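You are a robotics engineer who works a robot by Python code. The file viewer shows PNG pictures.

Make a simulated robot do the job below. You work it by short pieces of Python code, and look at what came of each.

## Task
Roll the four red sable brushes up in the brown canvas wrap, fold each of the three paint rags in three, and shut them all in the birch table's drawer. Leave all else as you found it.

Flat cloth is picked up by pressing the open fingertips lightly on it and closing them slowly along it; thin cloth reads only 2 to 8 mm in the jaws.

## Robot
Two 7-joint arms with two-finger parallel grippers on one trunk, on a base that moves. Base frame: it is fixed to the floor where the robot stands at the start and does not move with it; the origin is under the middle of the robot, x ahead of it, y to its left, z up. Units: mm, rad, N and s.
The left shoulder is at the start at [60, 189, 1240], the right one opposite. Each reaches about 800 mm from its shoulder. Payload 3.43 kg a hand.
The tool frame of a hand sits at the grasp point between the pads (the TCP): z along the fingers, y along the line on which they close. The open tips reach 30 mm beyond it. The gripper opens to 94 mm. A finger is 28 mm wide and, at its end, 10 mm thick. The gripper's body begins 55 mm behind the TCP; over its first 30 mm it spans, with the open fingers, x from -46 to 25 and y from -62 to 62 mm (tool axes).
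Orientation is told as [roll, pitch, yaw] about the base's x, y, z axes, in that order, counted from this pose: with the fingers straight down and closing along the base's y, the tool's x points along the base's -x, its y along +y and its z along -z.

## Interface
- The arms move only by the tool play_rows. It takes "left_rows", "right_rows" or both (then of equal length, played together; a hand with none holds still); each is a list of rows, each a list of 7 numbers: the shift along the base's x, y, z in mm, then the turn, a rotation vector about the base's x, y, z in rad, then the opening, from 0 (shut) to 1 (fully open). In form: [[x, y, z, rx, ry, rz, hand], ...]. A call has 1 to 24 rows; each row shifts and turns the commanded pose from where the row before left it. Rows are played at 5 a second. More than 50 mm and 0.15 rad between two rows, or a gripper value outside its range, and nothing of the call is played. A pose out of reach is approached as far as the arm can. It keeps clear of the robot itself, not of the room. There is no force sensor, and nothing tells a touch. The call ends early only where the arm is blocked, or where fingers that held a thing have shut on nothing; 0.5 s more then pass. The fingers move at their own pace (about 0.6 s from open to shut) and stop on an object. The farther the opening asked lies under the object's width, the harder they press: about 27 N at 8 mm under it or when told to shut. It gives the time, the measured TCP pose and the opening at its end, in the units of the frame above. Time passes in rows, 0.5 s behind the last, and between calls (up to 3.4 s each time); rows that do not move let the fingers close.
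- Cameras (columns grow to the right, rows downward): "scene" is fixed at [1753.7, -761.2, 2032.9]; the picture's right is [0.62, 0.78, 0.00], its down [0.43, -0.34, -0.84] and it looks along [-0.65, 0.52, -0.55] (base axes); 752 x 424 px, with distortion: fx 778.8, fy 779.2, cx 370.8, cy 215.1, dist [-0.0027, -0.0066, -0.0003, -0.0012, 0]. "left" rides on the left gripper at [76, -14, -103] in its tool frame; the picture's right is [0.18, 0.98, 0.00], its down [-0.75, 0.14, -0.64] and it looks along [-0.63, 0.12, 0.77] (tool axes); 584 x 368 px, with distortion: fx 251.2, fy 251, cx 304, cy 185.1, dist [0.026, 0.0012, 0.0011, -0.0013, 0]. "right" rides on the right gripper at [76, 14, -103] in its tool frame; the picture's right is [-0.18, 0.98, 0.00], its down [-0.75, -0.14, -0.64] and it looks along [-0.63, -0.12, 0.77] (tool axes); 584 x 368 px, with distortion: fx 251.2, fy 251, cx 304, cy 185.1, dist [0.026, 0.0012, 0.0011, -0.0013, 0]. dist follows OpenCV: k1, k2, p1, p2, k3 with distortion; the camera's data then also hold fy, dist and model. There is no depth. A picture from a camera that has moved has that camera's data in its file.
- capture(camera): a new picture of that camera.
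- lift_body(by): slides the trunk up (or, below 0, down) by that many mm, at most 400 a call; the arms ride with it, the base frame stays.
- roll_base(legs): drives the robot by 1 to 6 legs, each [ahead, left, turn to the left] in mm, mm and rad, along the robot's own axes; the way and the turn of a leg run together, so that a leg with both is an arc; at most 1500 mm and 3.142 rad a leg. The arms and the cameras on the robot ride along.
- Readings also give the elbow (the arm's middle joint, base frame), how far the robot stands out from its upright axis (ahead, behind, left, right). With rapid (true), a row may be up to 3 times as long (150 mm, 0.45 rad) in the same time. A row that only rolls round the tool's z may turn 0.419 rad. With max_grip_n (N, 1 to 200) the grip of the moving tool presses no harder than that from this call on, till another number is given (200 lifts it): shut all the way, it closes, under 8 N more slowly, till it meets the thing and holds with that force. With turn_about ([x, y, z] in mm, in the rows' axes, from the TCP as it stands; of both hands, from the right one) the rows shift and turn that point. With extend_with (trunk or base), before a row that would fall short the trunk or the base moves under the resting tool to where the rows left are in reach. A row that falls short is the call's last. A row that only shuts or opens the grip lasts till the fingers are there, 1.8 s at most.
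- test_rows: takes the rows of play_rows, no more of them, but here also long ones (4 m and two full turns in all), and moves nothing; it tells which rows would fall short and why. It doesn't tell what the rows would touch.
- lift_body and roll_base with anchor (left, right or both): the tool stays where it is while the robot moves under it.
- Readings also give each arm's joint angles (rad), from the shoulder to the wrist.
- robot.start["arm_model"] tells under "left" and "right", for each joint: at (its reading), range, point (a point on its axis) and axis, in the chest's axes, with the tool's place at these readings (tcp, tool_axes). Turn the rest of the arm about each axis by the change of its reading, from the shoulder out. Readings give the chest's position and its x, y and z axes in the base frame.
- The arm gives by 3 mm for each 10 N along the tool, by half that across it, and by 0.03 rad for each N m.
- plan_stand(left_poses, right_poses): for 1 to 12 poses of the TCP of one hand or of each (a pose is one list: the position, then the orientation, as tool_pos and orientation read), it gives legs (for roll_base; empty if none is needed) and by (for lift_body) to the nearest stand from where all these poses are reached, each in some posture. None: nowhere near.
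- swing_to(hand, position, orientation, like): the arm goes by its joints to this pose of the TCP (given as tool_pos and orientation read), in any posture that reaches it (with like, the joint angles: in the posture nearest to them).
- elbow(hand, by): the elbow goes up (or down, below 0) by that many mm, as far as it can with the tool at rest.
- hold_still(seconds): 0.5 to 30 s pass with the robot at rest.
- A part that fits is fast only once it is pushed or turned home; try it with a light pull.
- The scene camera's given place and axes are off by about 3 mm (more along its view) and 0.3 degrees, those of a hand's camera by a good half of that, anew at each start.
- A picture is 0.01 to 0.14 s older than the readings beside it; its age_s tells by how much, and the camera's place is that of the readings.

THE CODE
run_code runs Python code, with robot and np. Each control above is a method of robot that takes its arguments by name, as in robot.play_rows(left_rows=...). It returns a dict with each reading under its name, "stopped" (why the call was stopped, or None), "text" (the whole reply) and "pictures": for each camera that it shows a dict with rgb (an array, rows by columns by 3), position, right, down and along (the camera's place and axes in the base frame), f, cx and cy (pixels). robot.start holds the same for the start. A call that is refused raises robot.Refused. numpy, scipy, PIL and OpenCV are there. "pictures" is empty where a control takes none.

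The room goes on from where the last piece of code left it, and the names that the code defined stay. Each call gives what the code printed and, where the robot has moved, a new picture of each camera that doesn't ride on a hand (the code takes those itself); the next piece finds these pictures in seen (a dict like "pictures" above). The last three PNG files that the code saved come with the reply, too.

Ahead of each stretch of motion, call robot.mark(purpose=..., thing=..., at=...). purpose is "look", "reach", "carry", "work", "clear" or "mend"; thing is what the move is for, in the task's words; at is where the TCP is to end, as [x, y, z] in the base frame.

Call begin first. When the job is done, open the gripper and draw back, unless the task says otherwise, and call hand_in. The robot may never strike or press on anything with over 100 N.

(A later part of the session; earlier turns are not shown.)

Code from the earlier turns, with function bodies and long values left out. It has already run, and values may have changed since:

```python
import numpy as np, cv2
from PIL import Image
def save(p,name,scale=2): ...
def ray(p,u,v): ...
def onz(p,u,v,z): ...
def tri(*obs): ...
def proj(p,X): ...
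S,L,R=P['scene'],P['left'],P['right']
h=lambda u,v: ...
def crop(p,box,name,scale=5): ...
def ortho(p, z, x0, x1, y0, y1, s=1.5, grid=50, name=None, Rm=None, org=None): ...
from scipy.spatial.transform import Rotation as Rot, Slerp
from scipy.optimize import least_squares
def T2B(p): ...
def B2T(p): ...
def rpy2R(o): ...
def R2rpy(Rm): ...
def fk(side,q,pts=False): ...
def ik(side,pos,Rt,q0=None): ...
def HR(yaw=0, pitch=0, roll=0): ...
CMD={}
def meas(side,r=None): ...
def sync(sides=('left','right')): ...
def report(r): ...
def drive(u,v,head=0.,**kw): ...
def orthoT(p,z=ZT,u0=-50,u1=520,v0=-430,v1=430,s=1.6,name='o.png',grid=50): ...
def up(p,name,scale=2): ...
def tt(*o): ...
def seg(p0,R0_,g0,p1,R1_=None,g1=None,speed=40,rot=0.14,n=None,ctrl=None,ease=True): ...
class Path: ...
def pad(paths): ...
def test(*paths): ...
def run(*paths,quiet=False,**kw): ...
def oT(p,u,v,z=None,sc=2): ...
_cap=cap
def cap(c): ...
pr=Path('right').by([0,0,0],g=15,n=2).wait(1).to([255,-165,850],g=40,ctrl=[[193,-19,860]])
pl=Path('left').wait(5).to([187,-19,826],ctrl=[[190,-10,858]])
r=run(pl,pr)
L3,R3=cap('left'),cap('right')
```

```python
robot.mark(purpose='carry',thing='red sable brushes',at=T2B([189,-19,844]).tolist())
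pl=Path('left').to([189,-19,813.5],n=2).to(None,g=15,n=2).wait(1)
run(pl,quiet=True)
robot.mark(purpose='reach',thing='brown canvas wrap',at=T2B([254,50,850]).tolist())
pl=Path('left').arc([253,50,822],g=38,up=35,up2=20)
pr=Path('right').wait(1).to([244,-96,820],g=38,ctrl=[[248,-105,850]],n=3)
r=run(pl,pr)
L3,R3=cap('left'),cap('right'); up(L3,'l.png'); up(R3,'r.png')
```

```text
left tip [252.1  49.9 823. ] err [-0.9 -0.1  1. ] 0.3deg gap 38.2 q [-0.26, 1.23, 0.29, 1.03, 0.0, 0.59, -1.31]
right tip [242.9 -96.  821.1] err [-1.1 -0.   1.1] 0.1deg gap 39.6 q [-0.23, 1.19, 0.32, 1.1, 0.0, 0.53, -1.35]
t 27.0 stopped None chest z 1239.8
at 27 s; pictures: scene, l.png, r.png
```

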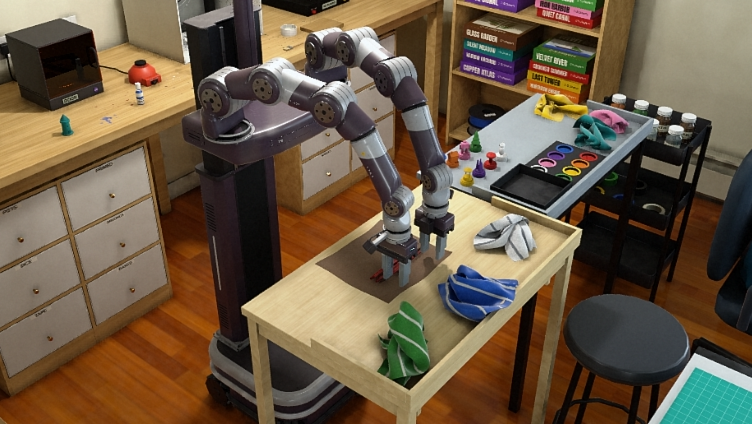

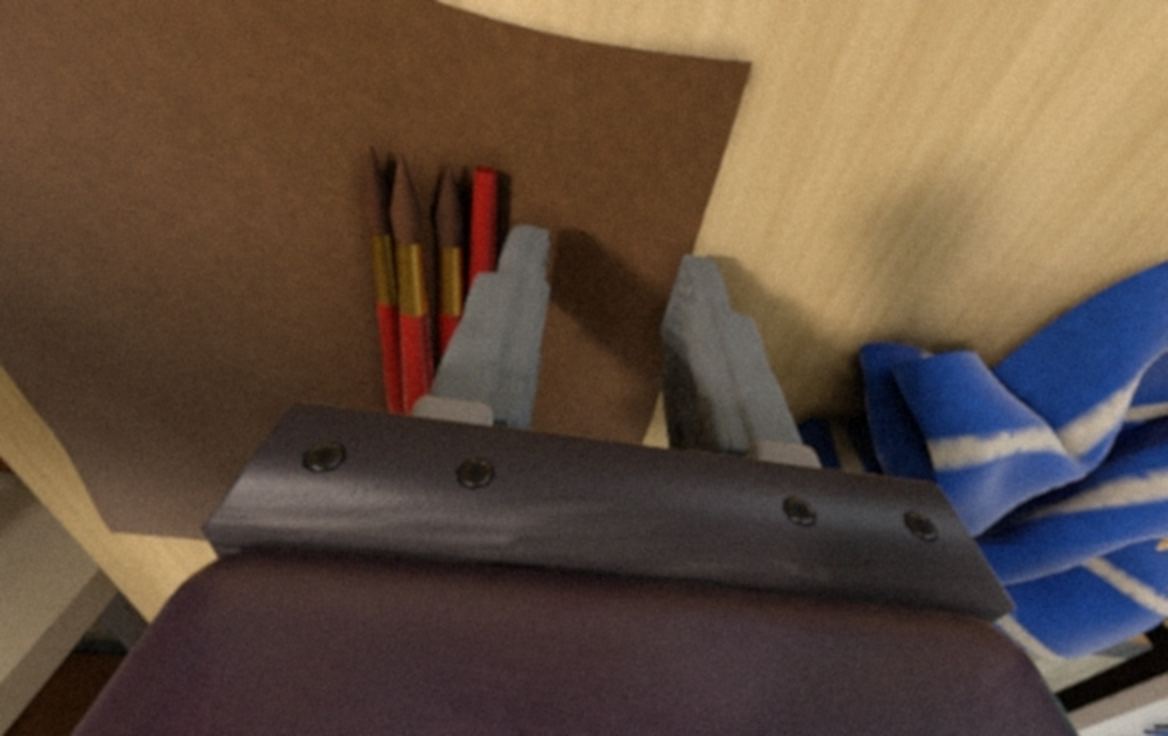

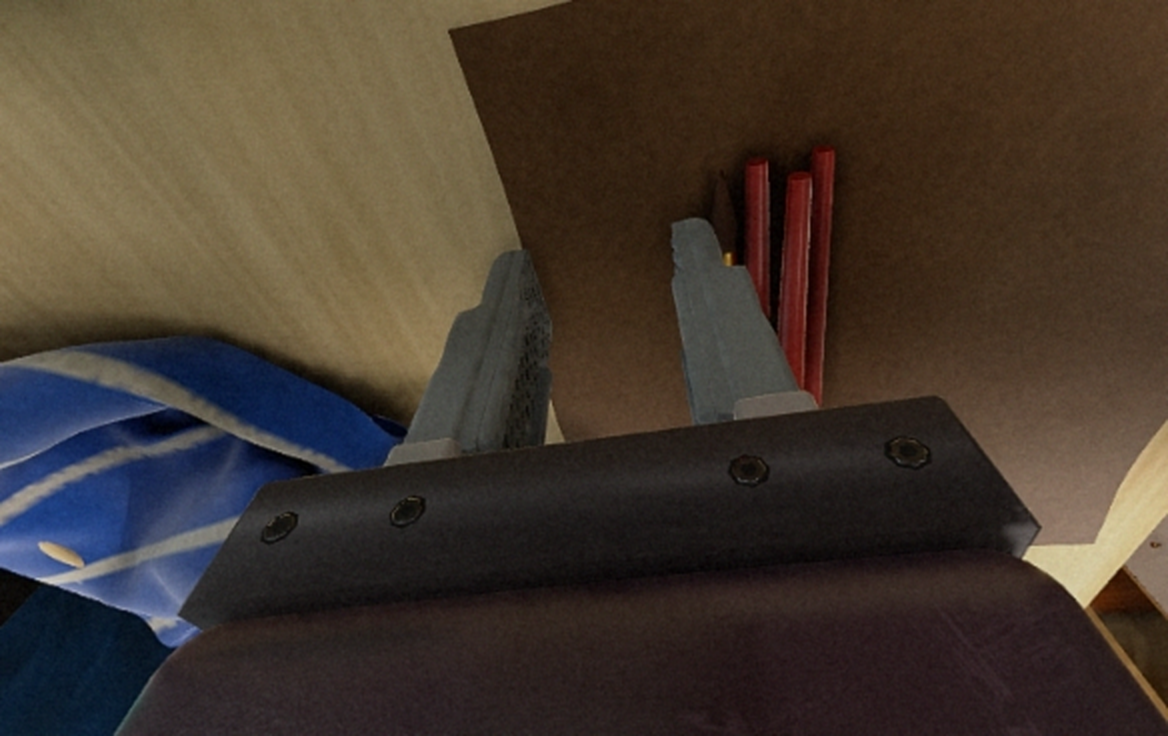

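```python
eL=[oT(L3,*c,804) for c in [(750,62),(693,253),(645,440)]]; eR=[oT(R3,*c,802) for c in [(449,30),(524,250),(563,440)]]
print(eL,eR, oT(L3,484,168,809),oT(R3,722,172,807))
robot.mark(purpose='work',thing='brown canvas wrap',at=T2B([237,50,833]).tolist())
pl=Path('left').to([252,50,808],n=1).to([252,50,803],n=2)
pr=Path('right').to([243,-96,806],n=1).to([243,-96,800.5],n=2)
r=run(pl,pr)
```

```text
[array([278.5, 110.3, 804. ]), array([279.7,  56.1, 804. ]), array([285. , -35.1, 804. ])] [array([ 270.6, -161.4,  802. ]), array([ 269.6, -100.8,  802. ]), array([279.2,  -8.9, 802. ])] [212.5  72.6 809. ] [ 205.5 -116.   807. ]
left tip [251.6  49.9 805.1] err [-0.4 -0.1  2.1] 0.1deg gap 38.2 q [-0.26, 1.29, 0.28, 0.99, 0.0, 0.58, -1.31]
right tip [242.1 -95.3 801.8] err [-0.9  0.7  1.3] 0.1deg gap 39.6 q [-0.23, 1.25, 0.32, 1.05, 0.0, 0.52, -1.35]
t 27.9 stopped None chest z 1239.9
at 28 s; pictures: scene
```

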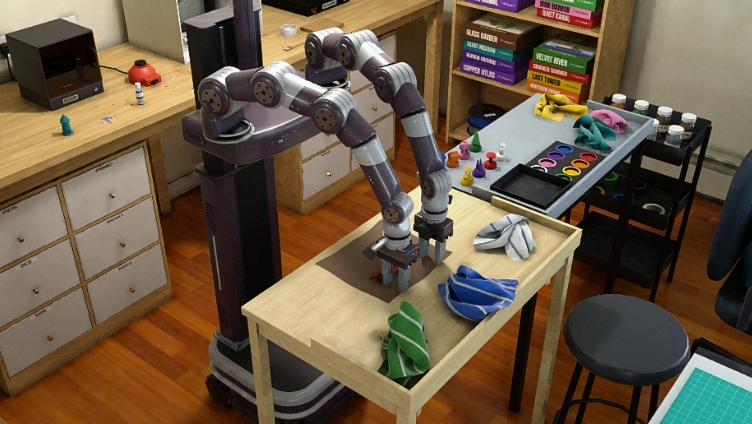

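```python
pl=Path('left').wait(1).by([-15,0,0],g=0,n=8,ease=False).wait(2)
pr=Path('right').by([0,0,-1.3],n=1).by([-15,0,0],g=0,n=8,ease=False).wait(2)
r=run(pl,pr,max_grip_n=15)
def look(sides='lr'):
    global L3,R3,S3
    if 'l' in sides: L3=cap('left'); up(L3,'l.png')
    if 'r' in sides: R3=cap('right'); up(R3,'r.png')
    S3=cap('scene')
    if 's' in sides: crop(S3,(230,150,600,424),'s.png',4)
look('lrs')
```

```text
left tip [237.3  49.9 804.9] err [ 0.3 -0.1  1.9] 0.4deg gap 0.0 q [-0.27, 1.24, 0.33, 1.06, 0.01, 0.52, -1.31]
right tip [229.1 -95.5 801.9] err [1.1 0.5 2.7] 0.1deg gap 2.2 q [-0.23, 1.21, 0.35, 1.11, -0.0, 0.47, -1.34]
t 30.3 stopped None chest z 1239.7
at 30 s; pictures: scene, l.png, r.png, s.png
```

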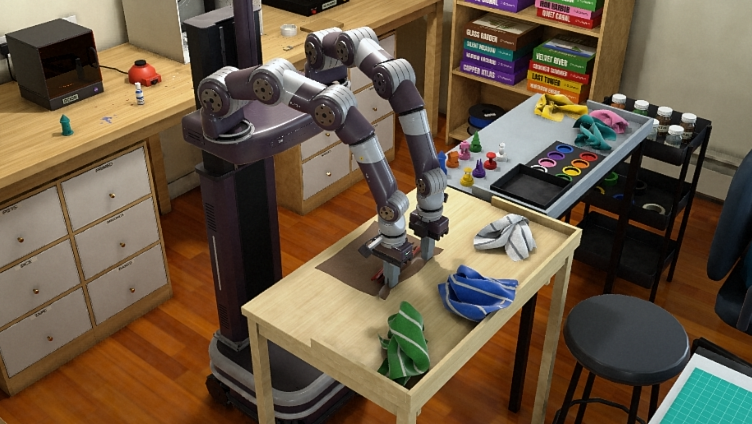

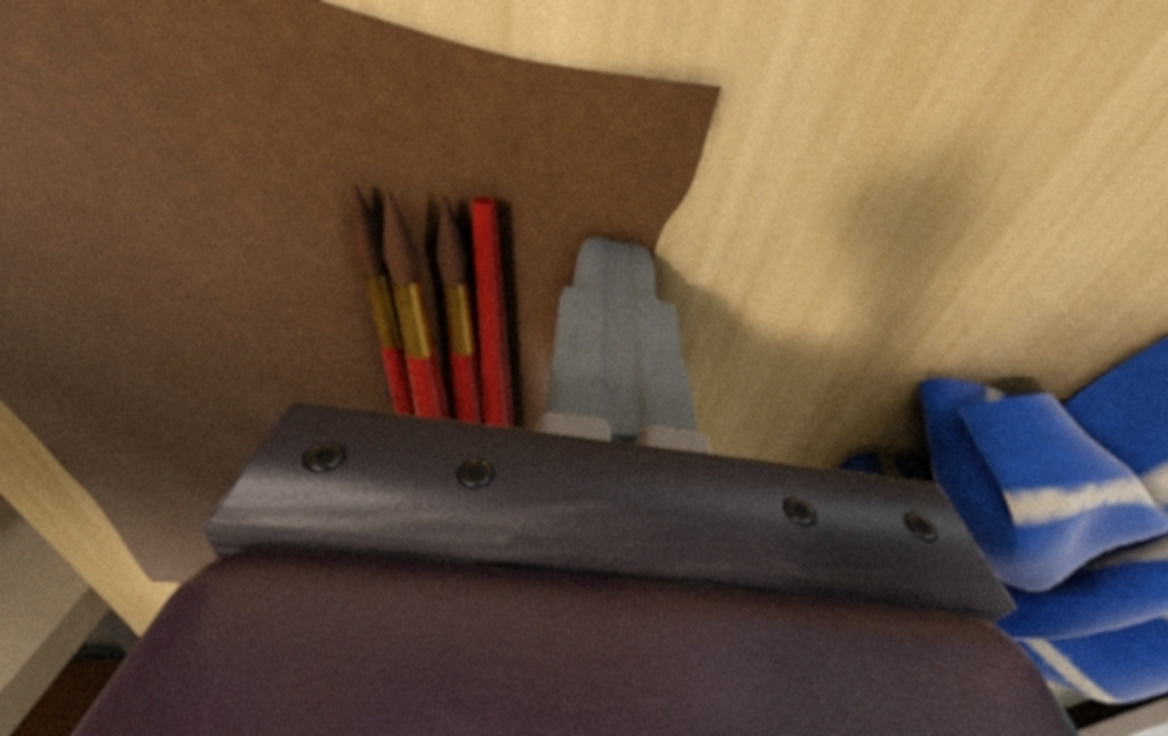

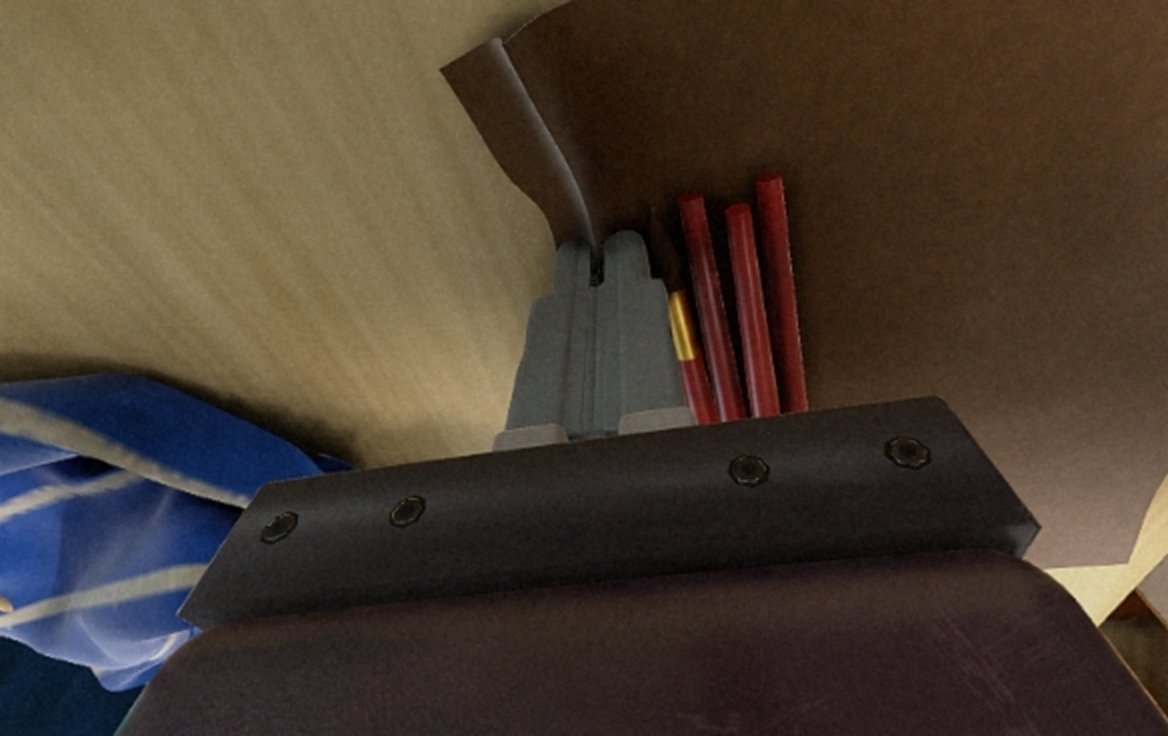

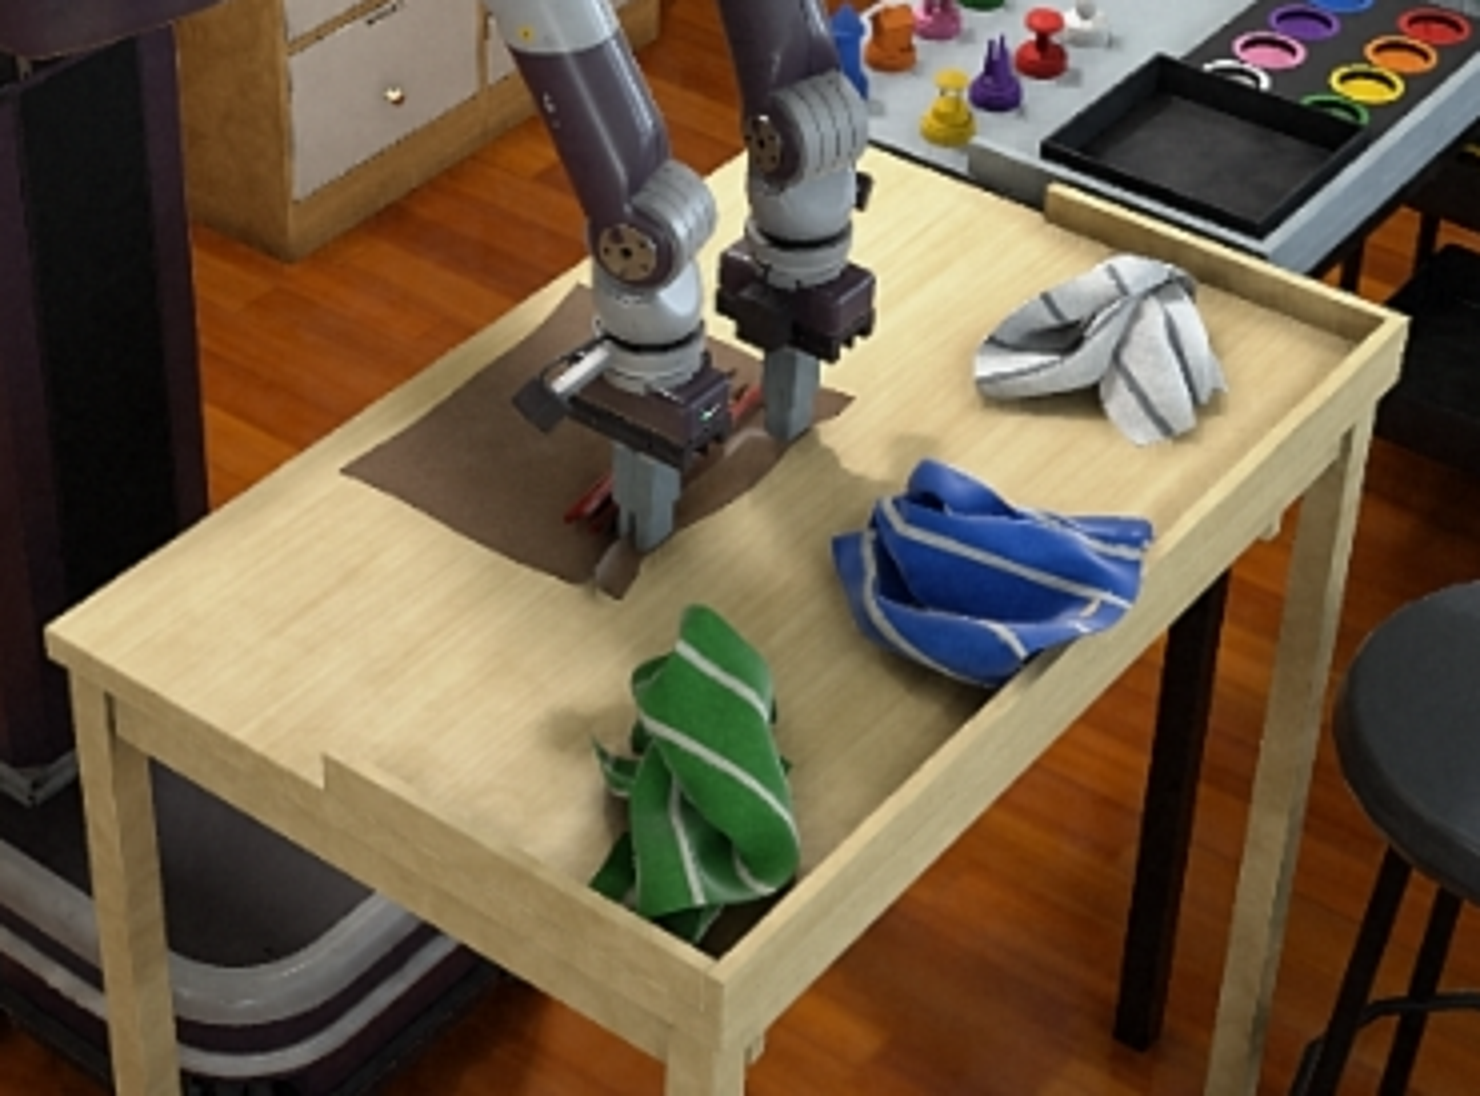

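```python
print([oT(L3,*c,804) for c in [(720,87),(695,175),(657,245)]])
print('brush ends L',[oT(L3,*c,809) for c in [(484,200),(446,197),(388,193),(358,186)]])
print('brush ends R',[oT(R3,*c,807) for c in [(653,207),(692,196),(738,206),(770,175)]])
print([oT(R3,*c,802) for c in [(440,70),(500,165),(550,220)]])
a=orthoT(L3,804,100,330,-50,150,4,None,25); b=orthoT(R3,802,100,330,-200,0,4,None,25)
Image.fromarray(np.hstack([a,b])).save('o.png')
```

```text
[array([253.7, 106.3, 804. ]), array([253.9,  85.9, 804. ]), array([249.,  65., 804.])]
brush ends L [array([201.1,  71.2, 809. ]), array([191.5,  70.1, 809. ]), array([177.1,  68.4, 809. ]), array([169.9,  68.8, 809. ])]
brush ends R [array([ 212.8, -117. ,  807. ]), array([ 202.5, -118. ,  807. ]), array([ 191. , -113.2,  807. ]), array([ 183. , -119.7,  807. ])]
[array([ 256.7, -155.4,  802. ]), array([ 250. , -132.9,  802. ]), array([ 241.1, -116.4,  802. ])]
at 30 s; pictures: o.png
```

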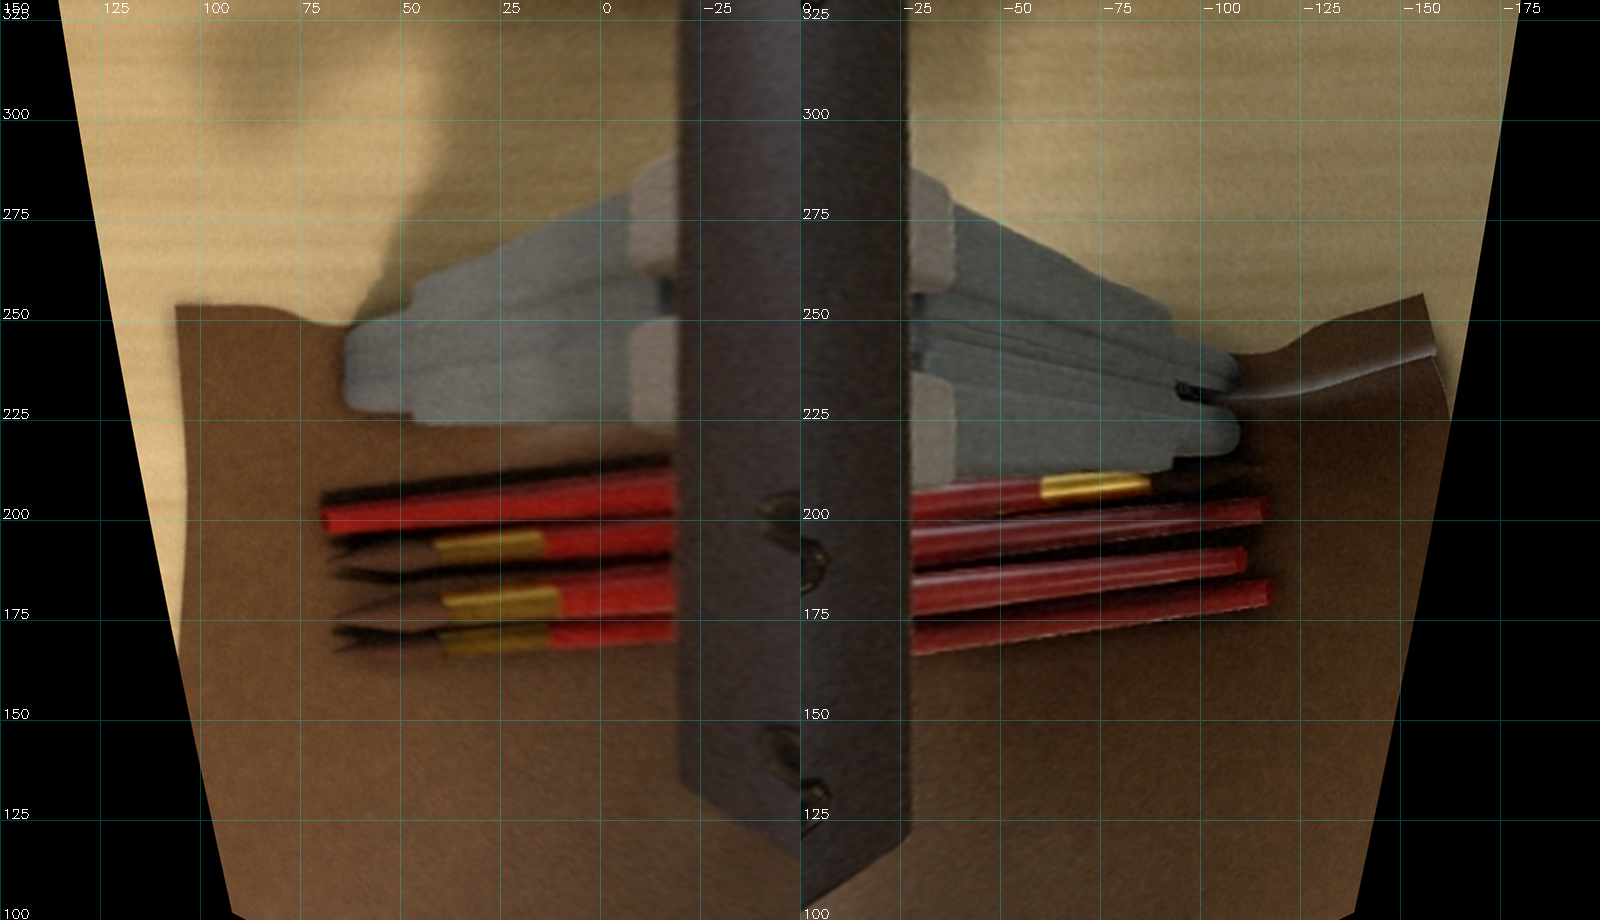

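```python
robot.mark(purpose='mend',thing='brown canvas wrap',at=T2B([234,88,832]).tolist())
pl=Path('left').by([0,0,13],n=1).to([228,88,818],g=20,n=2).to([221,88,808],g=40,n=2).to([221,88,801.3],n=2)
r=run(pl)
pl=Path('left').by([12,0,0],g=0,n=8,ease=False).wait(2)
r=run(pl,max_grip_n=15)
look('ls')
```

```text
left tip [220.9  88.  804.8] err [-0.1 -0.   3.5] 0.4deg gap 40.1 q [-0.2, 1.16, 0.39, 1.17, 0.0, 0.42, -1.37]
right tip [228.2 -95.9 801.8] err [0.2 0.1 2.6] 0.2deg gap 2.2 q [-0.23, 1.2, 0.36, 1.11, 0.0, 0.46, -1.34]
t 32.0 stopped None chest z 1239.7
left tip [232.6  87.6 804.9] err [-0.4 -0.4  3.6] 0.2deg gap 0.0 q [-0.19, 1.2, 0.36, 1.11, 0.01, 0.47, -1.39]
right tip [228.4 -96.  801.8] err [ 0.4 -0.   2.6] 0.2deg gap 2.2 q [-0.23, 1.21, 0.36, 1.11, 0.0, 0.47, -1.35]
t 34.0 stopped None chest z 1239.6
at 34 s; pictures: scene, l.png, s.png
```

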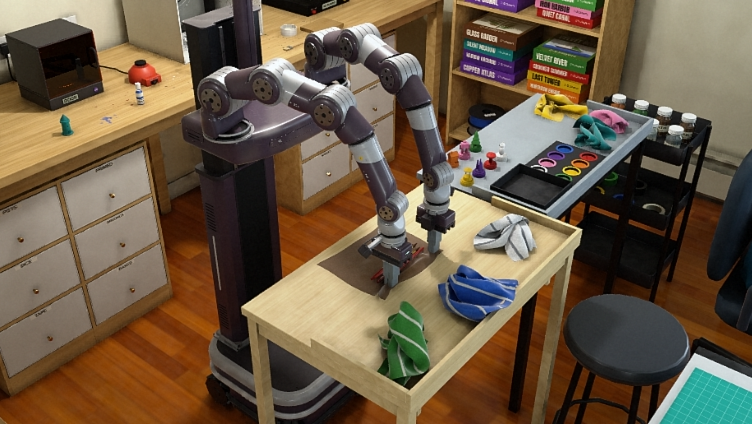

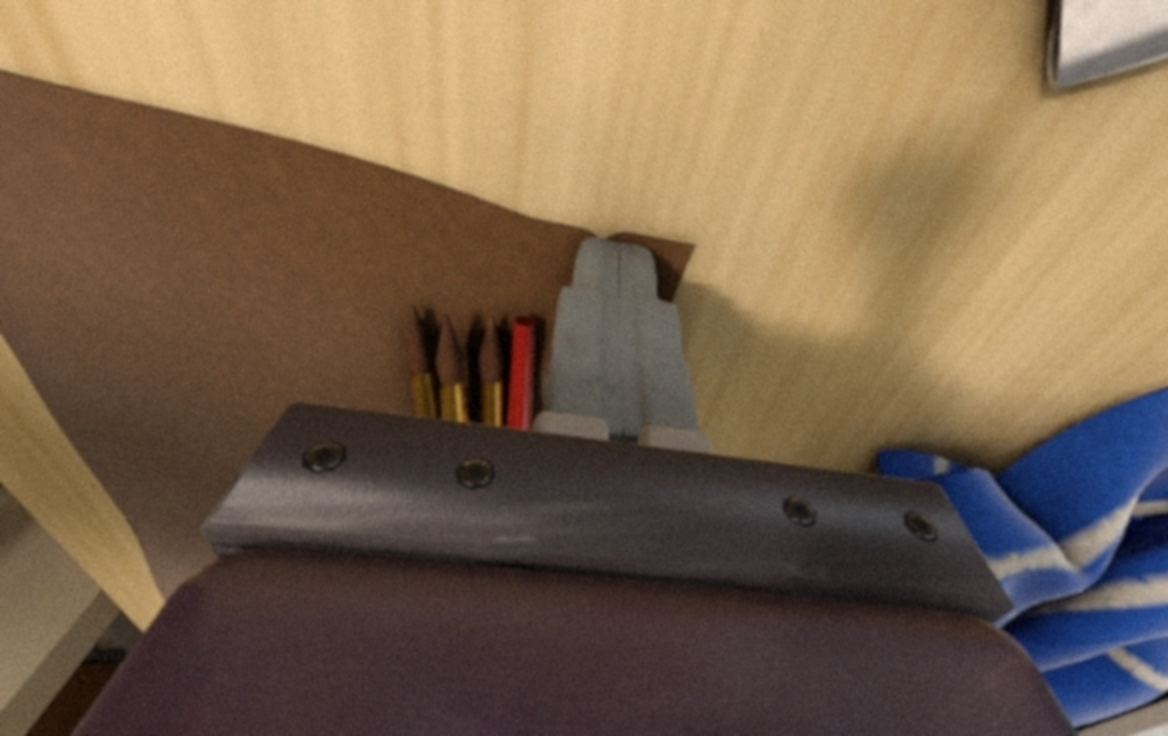

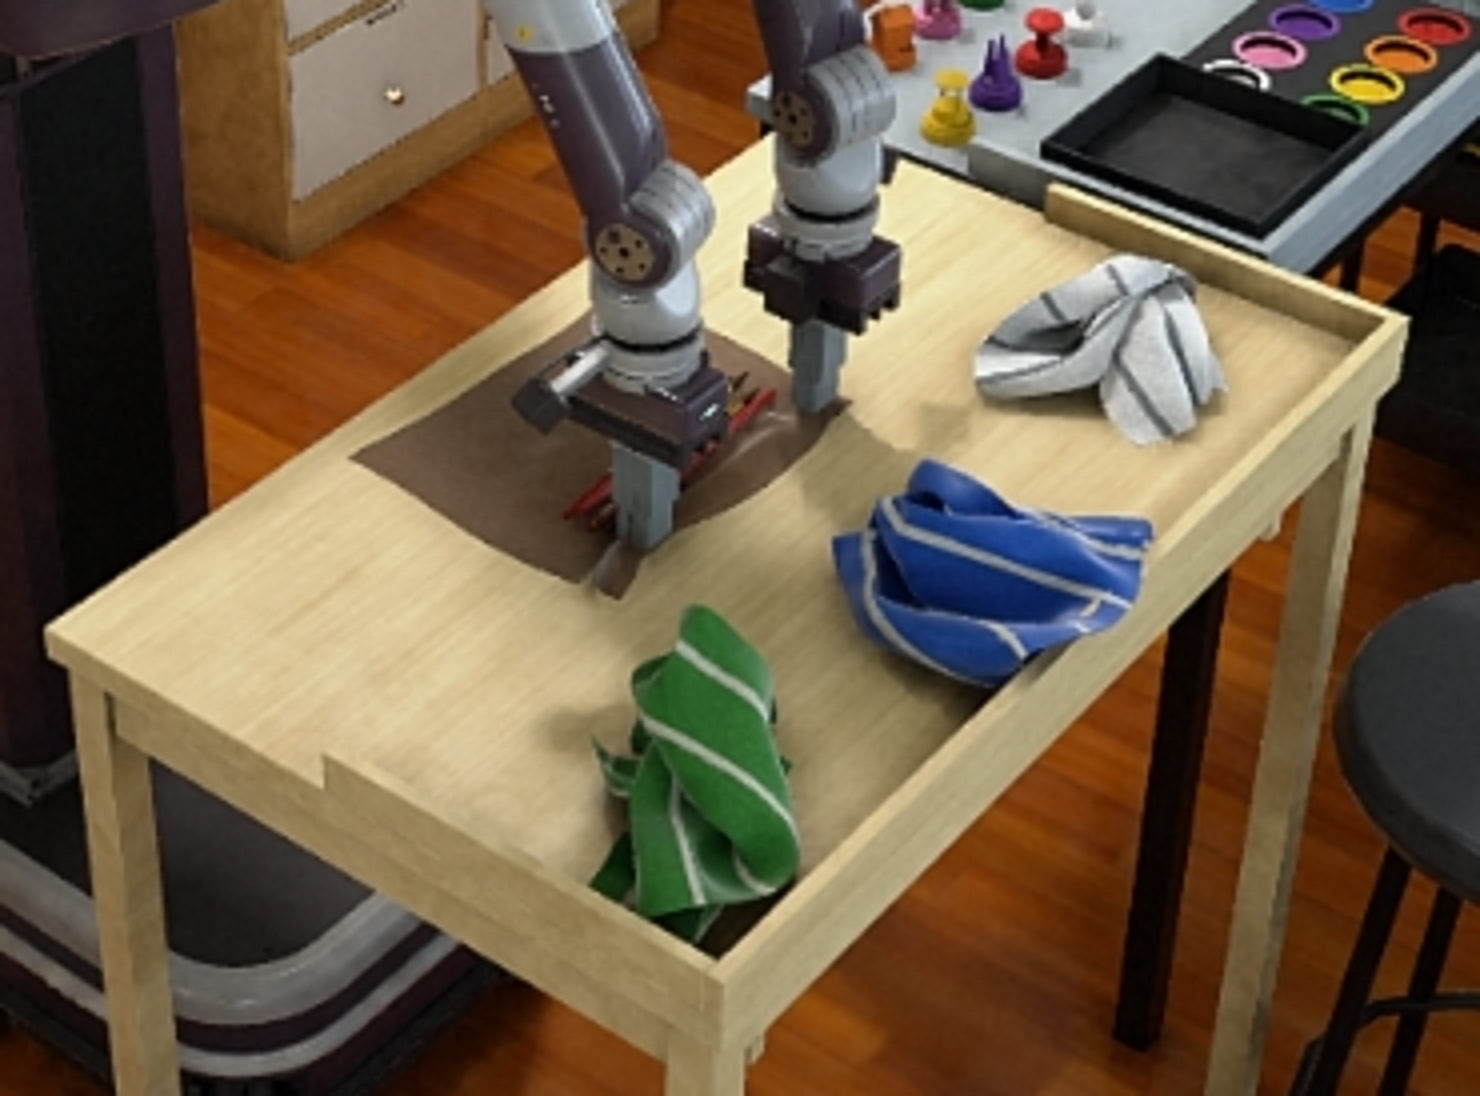

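```python
def terr(side):
    p,Rt=meas(side); return np.round(np.degrees(Rot.from_matrix(Rt@CMD[side][1].T).as_rotvec()),2).tolist()
print(oT(L3,693,245,804),oT(L3,676,298,804),terr('left'))
robot.mark(purpose='mend',thing='brown canvas wrap',at=T2B([234,88,832]).tolist())
pl=Path('left').by([0,0,9],n=1).to([219,87,810],HR(-90,-1.1),g=44,n=2).to([219,87,800.6],n=2)
r=run(pl); print(terr('left'))
pl=Path('left').by([7,0,0],g=26,n=4,ease=False)
r=run(pl,max_grip_n=25); print(terr('left'))
look('l')
```

```text
[254.5 104.5 804. ] [254.5  86.5 804. ] [-0.17, -0.11, -0.07]
left tip [218.6  86.7 805.4] err [-0.4 -0.3  4.8] 0.3deg gap 43.9 q [-0.2, 1.14, 0.41, 1.18, -0.01, 0.4, -1.36]
right tip [228.3 -96.  801.8] err [0.3 0.  2.6] 0.2deg gap 2.2 q [-0.23, 1.21, 0.36, 1.11, 0.0, 0.46, -1.34]
t 35.4 stopped None chest z 1239.8
[0.0, 0.18, -0.18]
left tip [224.9  86.5 805.3] err [-1.1 -0.5  4.7] 0.5deg gap 25.4 q [-0.2, 1.17, 0.39, 1.15, -0.01, 0.43, -1.36]
right tip [228.2 -96.  801.8] err [0.2 0.  2.6] 0.2deg gap 2.2 q [-0.23, 1.21, 0.36, 1.11, 0.0, 0.47, -1.35]
t 36.5 stopped None chest z 1239.9
[0.12, 0.47, -0.18]
at 37 s; pictures: scene, l.png
```

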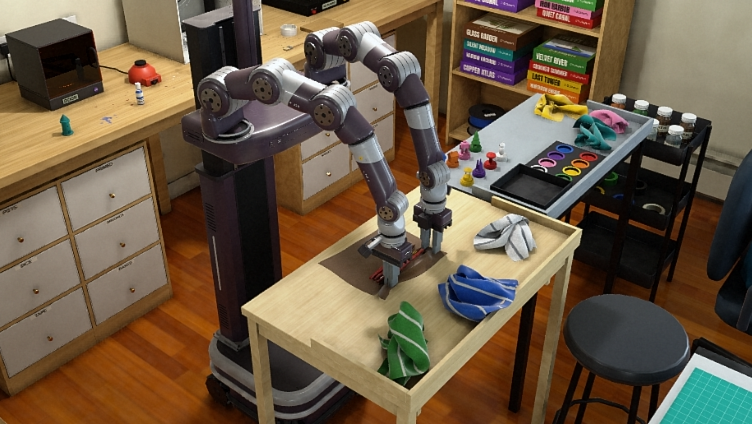

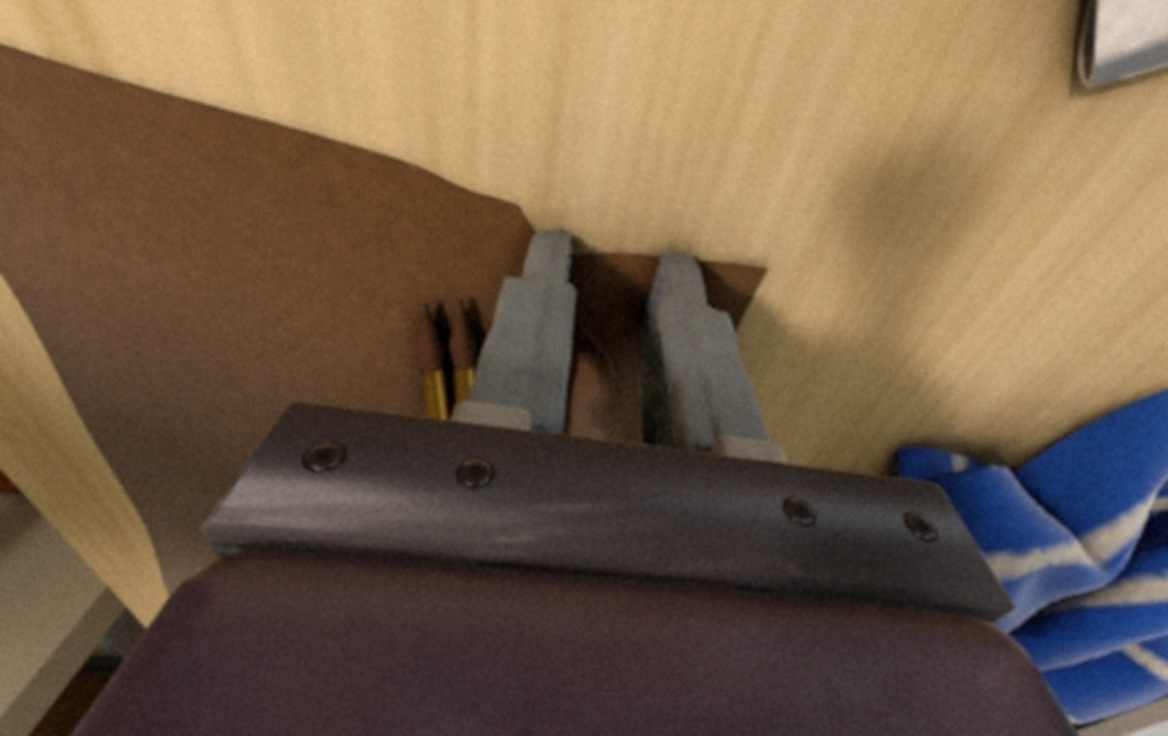

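```python
print(oT(L3,767,268,804))
crop(L3,(220,90,420,240),'c.png',6)
pl=Path('left').to([226,87,802.3],HR(-90,-0.5),n=1).by([3,0,0],g=0,n=8,ease=False).wait(2)
r=run(pl,max_grip_n=20); print(terr('left'))
look('ls')
```

```text
[270.6  99.8 804. ]
left tip [229.3  86.7 805.3] err [ 0.3 -0.3  3. ] 0.1deg gap 1.7 q [-0.2, 1.18, 0.38, 1.13, 0.0, 0.45, -1.37]
right tip [228.3 -96.  801.8] err [0.3 0.  2.6] 0.2deg gap 2.2 q [-0.23, 1.2, 0.36, 1.11, 0.0, 0.46, -1.35]
t 40.5 stopped None chest z 1239.5
[-0.11, -0.02, -0.01]
at 41 s; pictures: scene, c.png, l.png, s.png
```

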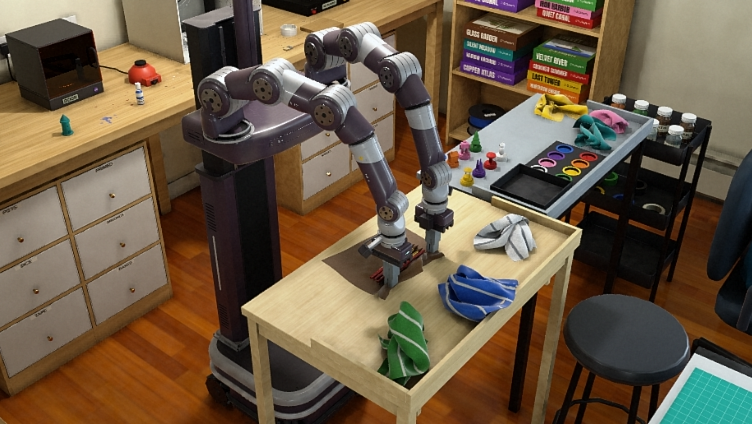

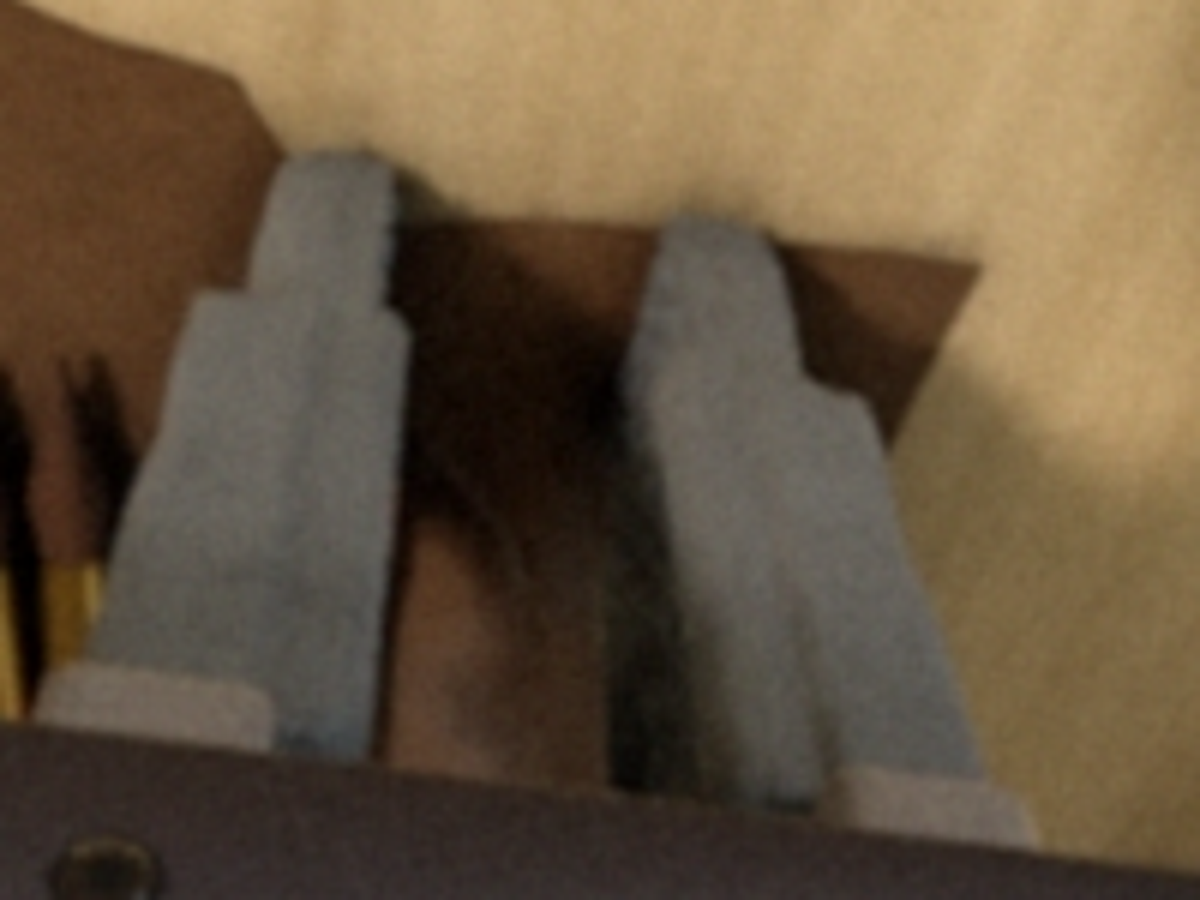

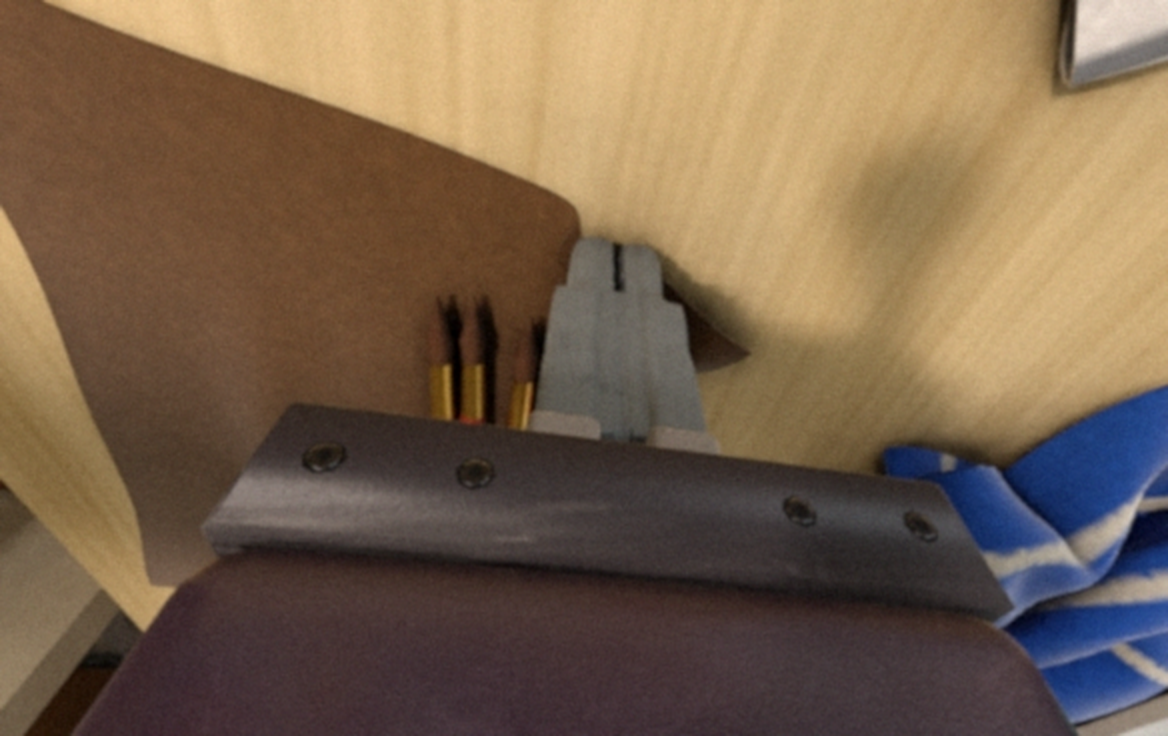

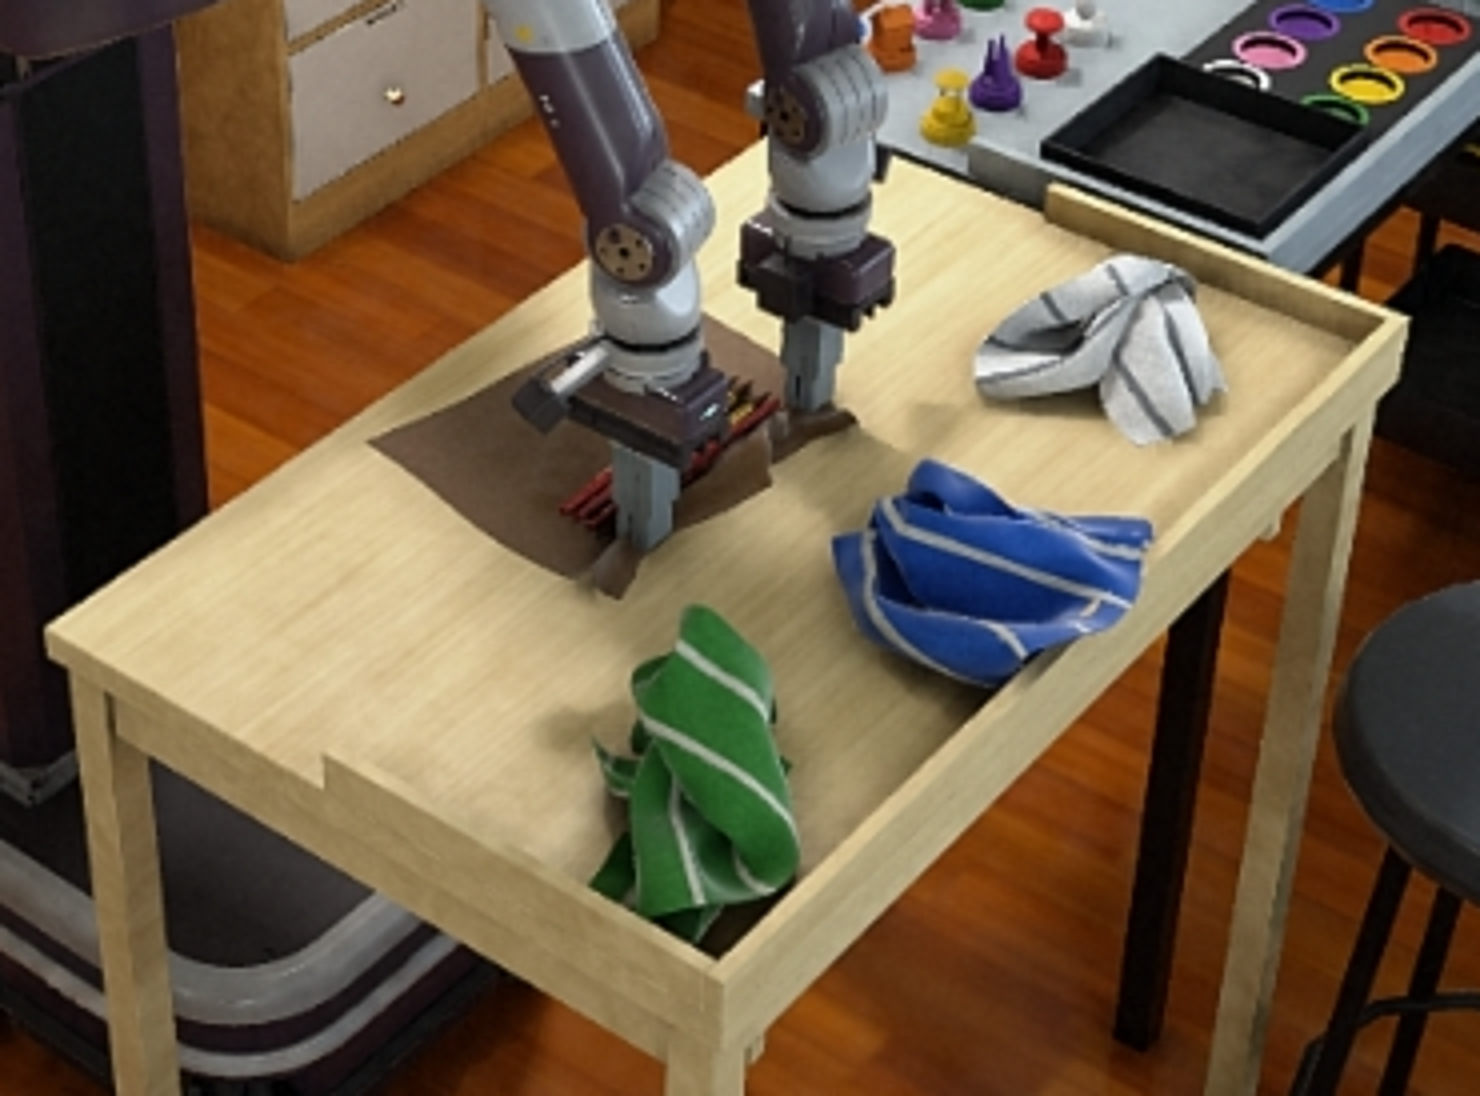

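```python
corr=[((762,439),(22,120,801.5)),((864,381),(50,341,805)),((783,432),(42,146,805)),((896,490),(251,126,805)),((651,571),(104,-213,804)),((632,528),(17,-157,801)),((777,606),(272,-161,801)),((904,504),(275,111,802)),((894,542),(311,34,805)),((857,360),(-2,397,801)),((775,630),(301,-200,804))]
def adj(p,x):
    q=dict(p); Rm=Rot.from_rotvec(x[:3]).as_matrix()
    for k in ('right','down','along'): q[k]=Rm@p[k]
    q['position']=p['position']+x[3:]; return q
def f(x):
    q=adj(S,x); return np.r_[np.concatenate([proj(q,T2B(X))[0]-np.array(h(*uv)) for uv,X in corr]),x[3:]/5,x[:3]/0.01]
SX=least_squares(f,np.zeros(6)).x; print(np.degrees(SX[:3]),SX[3:],f(SX)[:22])
def cap(c):
    p=dict(_cap(c))
    if c=='right': p['position']=p['position']+2.6*p['down']
    if c=='scene': p=adj(p,SX)
    return p
S0=adj(S,SX); S3=cap('scene'); R3=cap('right'); ZT=801.
a=orthoT(S3,802,-20,330,-220,180,2,None); b=orthoT(L3,805,-20,330,-220,180,2,None); c=orthoT(R3,802,-20,330,-220,180,2,None); d=orthoT(S0,802,-20,330,-220,180,2,None)
Image.fromarray(np.vstack([np.hstack([d,a]),np.hstack([b,c])])).save('o.png')
```

```text
[-0.   0.4 -0.1] [ 0.7 -1.2  1.7] [-0.5 -0.1  0.7 -0.   0.1  0.9 -0.4  1.1 -0.8  0.2 -1.7 -0.3  0.7 -0.3
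 -0.2  0.7 -0.2 -0.8  0.9 -1.   1.3 -0.5]
at 41 s; pictures: o.png
```

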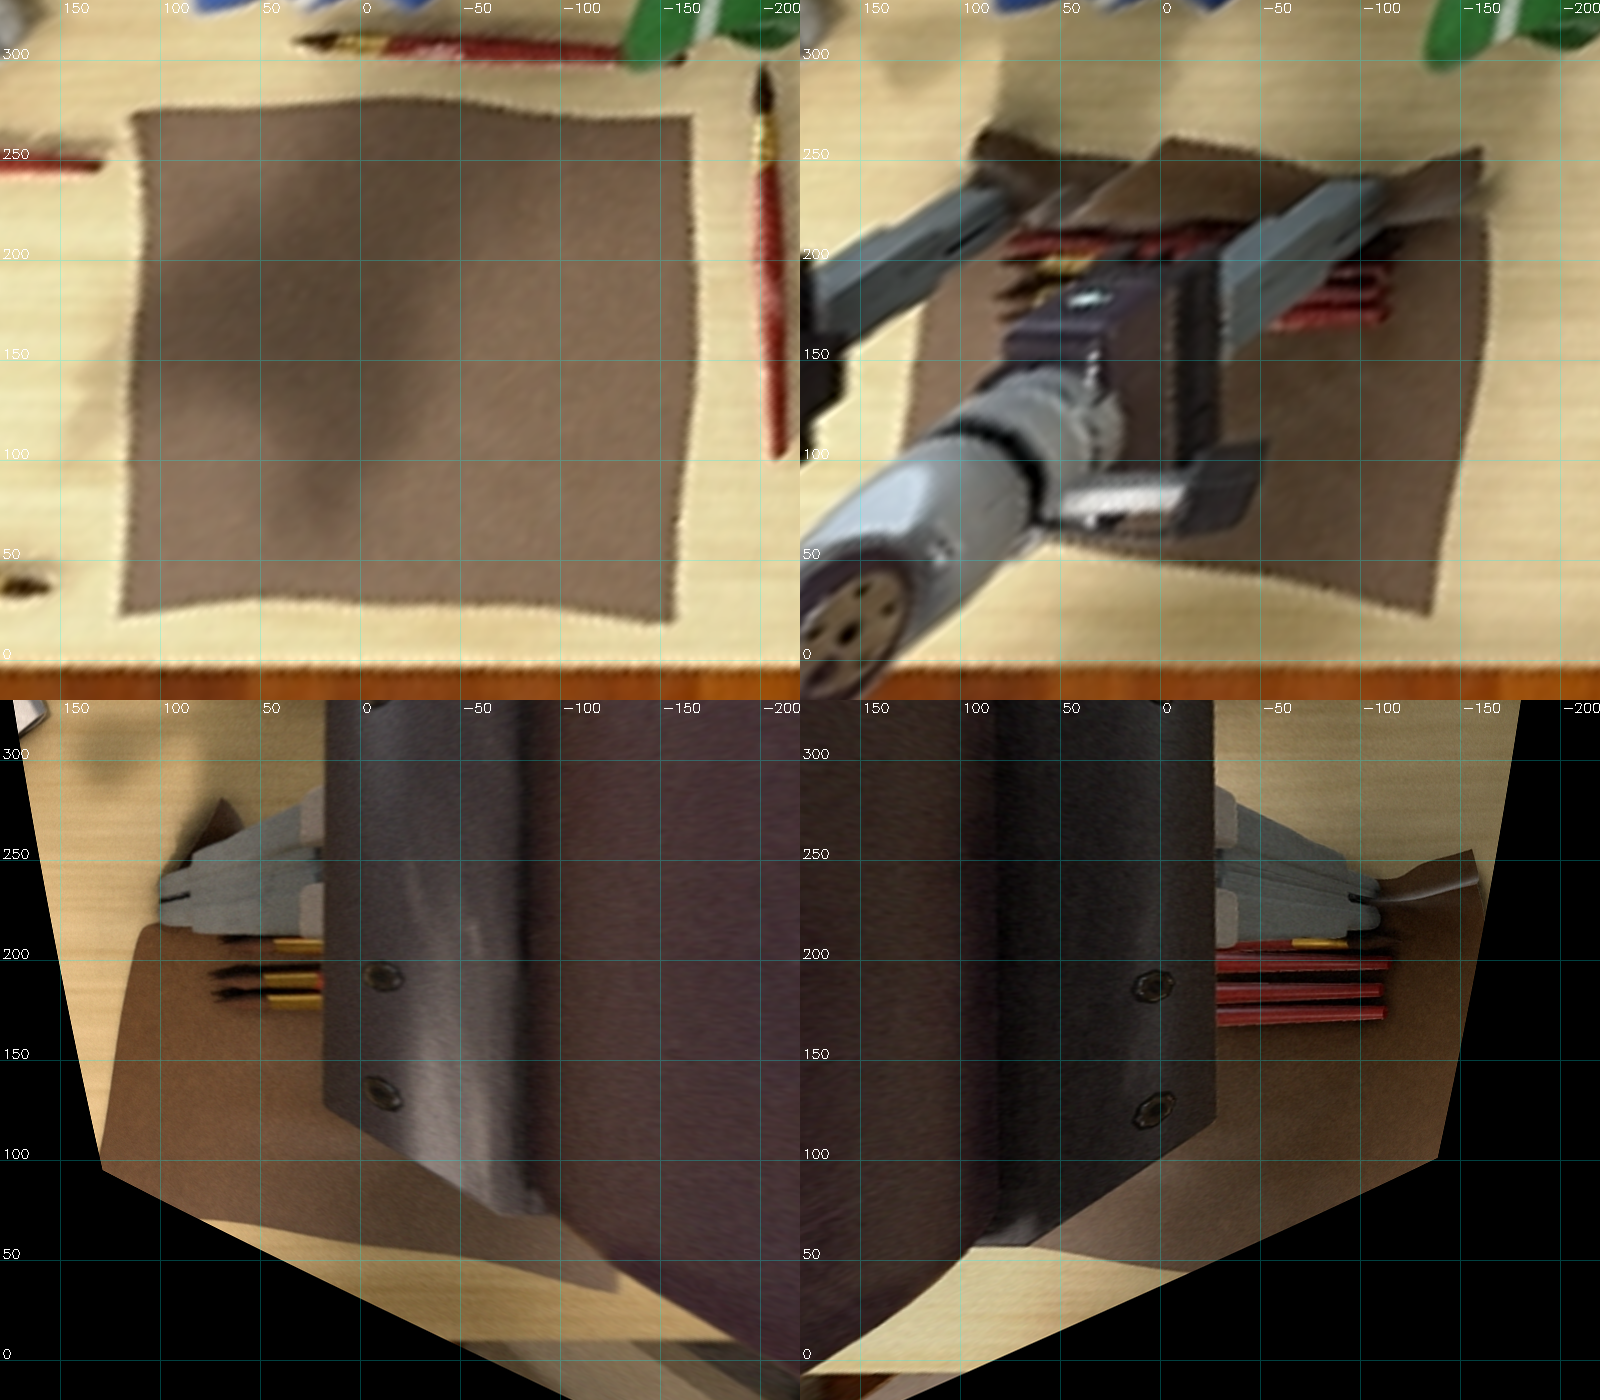

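```python
robot.mark(purpose='mend',thing='brown canvas wrap',at=T2B([258,85,860]).tolist())
pl=Path('left').to([229,87,802.6],HR(-90,0.6),n=1).by([27,0,0],g=54,n=7,ease=False).to([245,75,840],HR(-90),n=2)
r=run(pl)
look('lrs')
```

```text
left tip [245.1  73.7 840.9] err [ 0.1 -1.3  0.9] 0.2deg gap 53.8 q [-0.21, 1.13, 0.34, 1.13, 0.0, 0.54, -1.36]
right tip [228.4 -96.  801.8] err [ 0.4 -0.   2.6] 0.2deg gap 2.2 q [-0.23, 1.2, 0.36, 1.11, 0.0, 0.46, -1.34]
t 43.6 stopped None chest z 1239.4
at 44 s; pictures: scene, l.png, r.png, s.png
```

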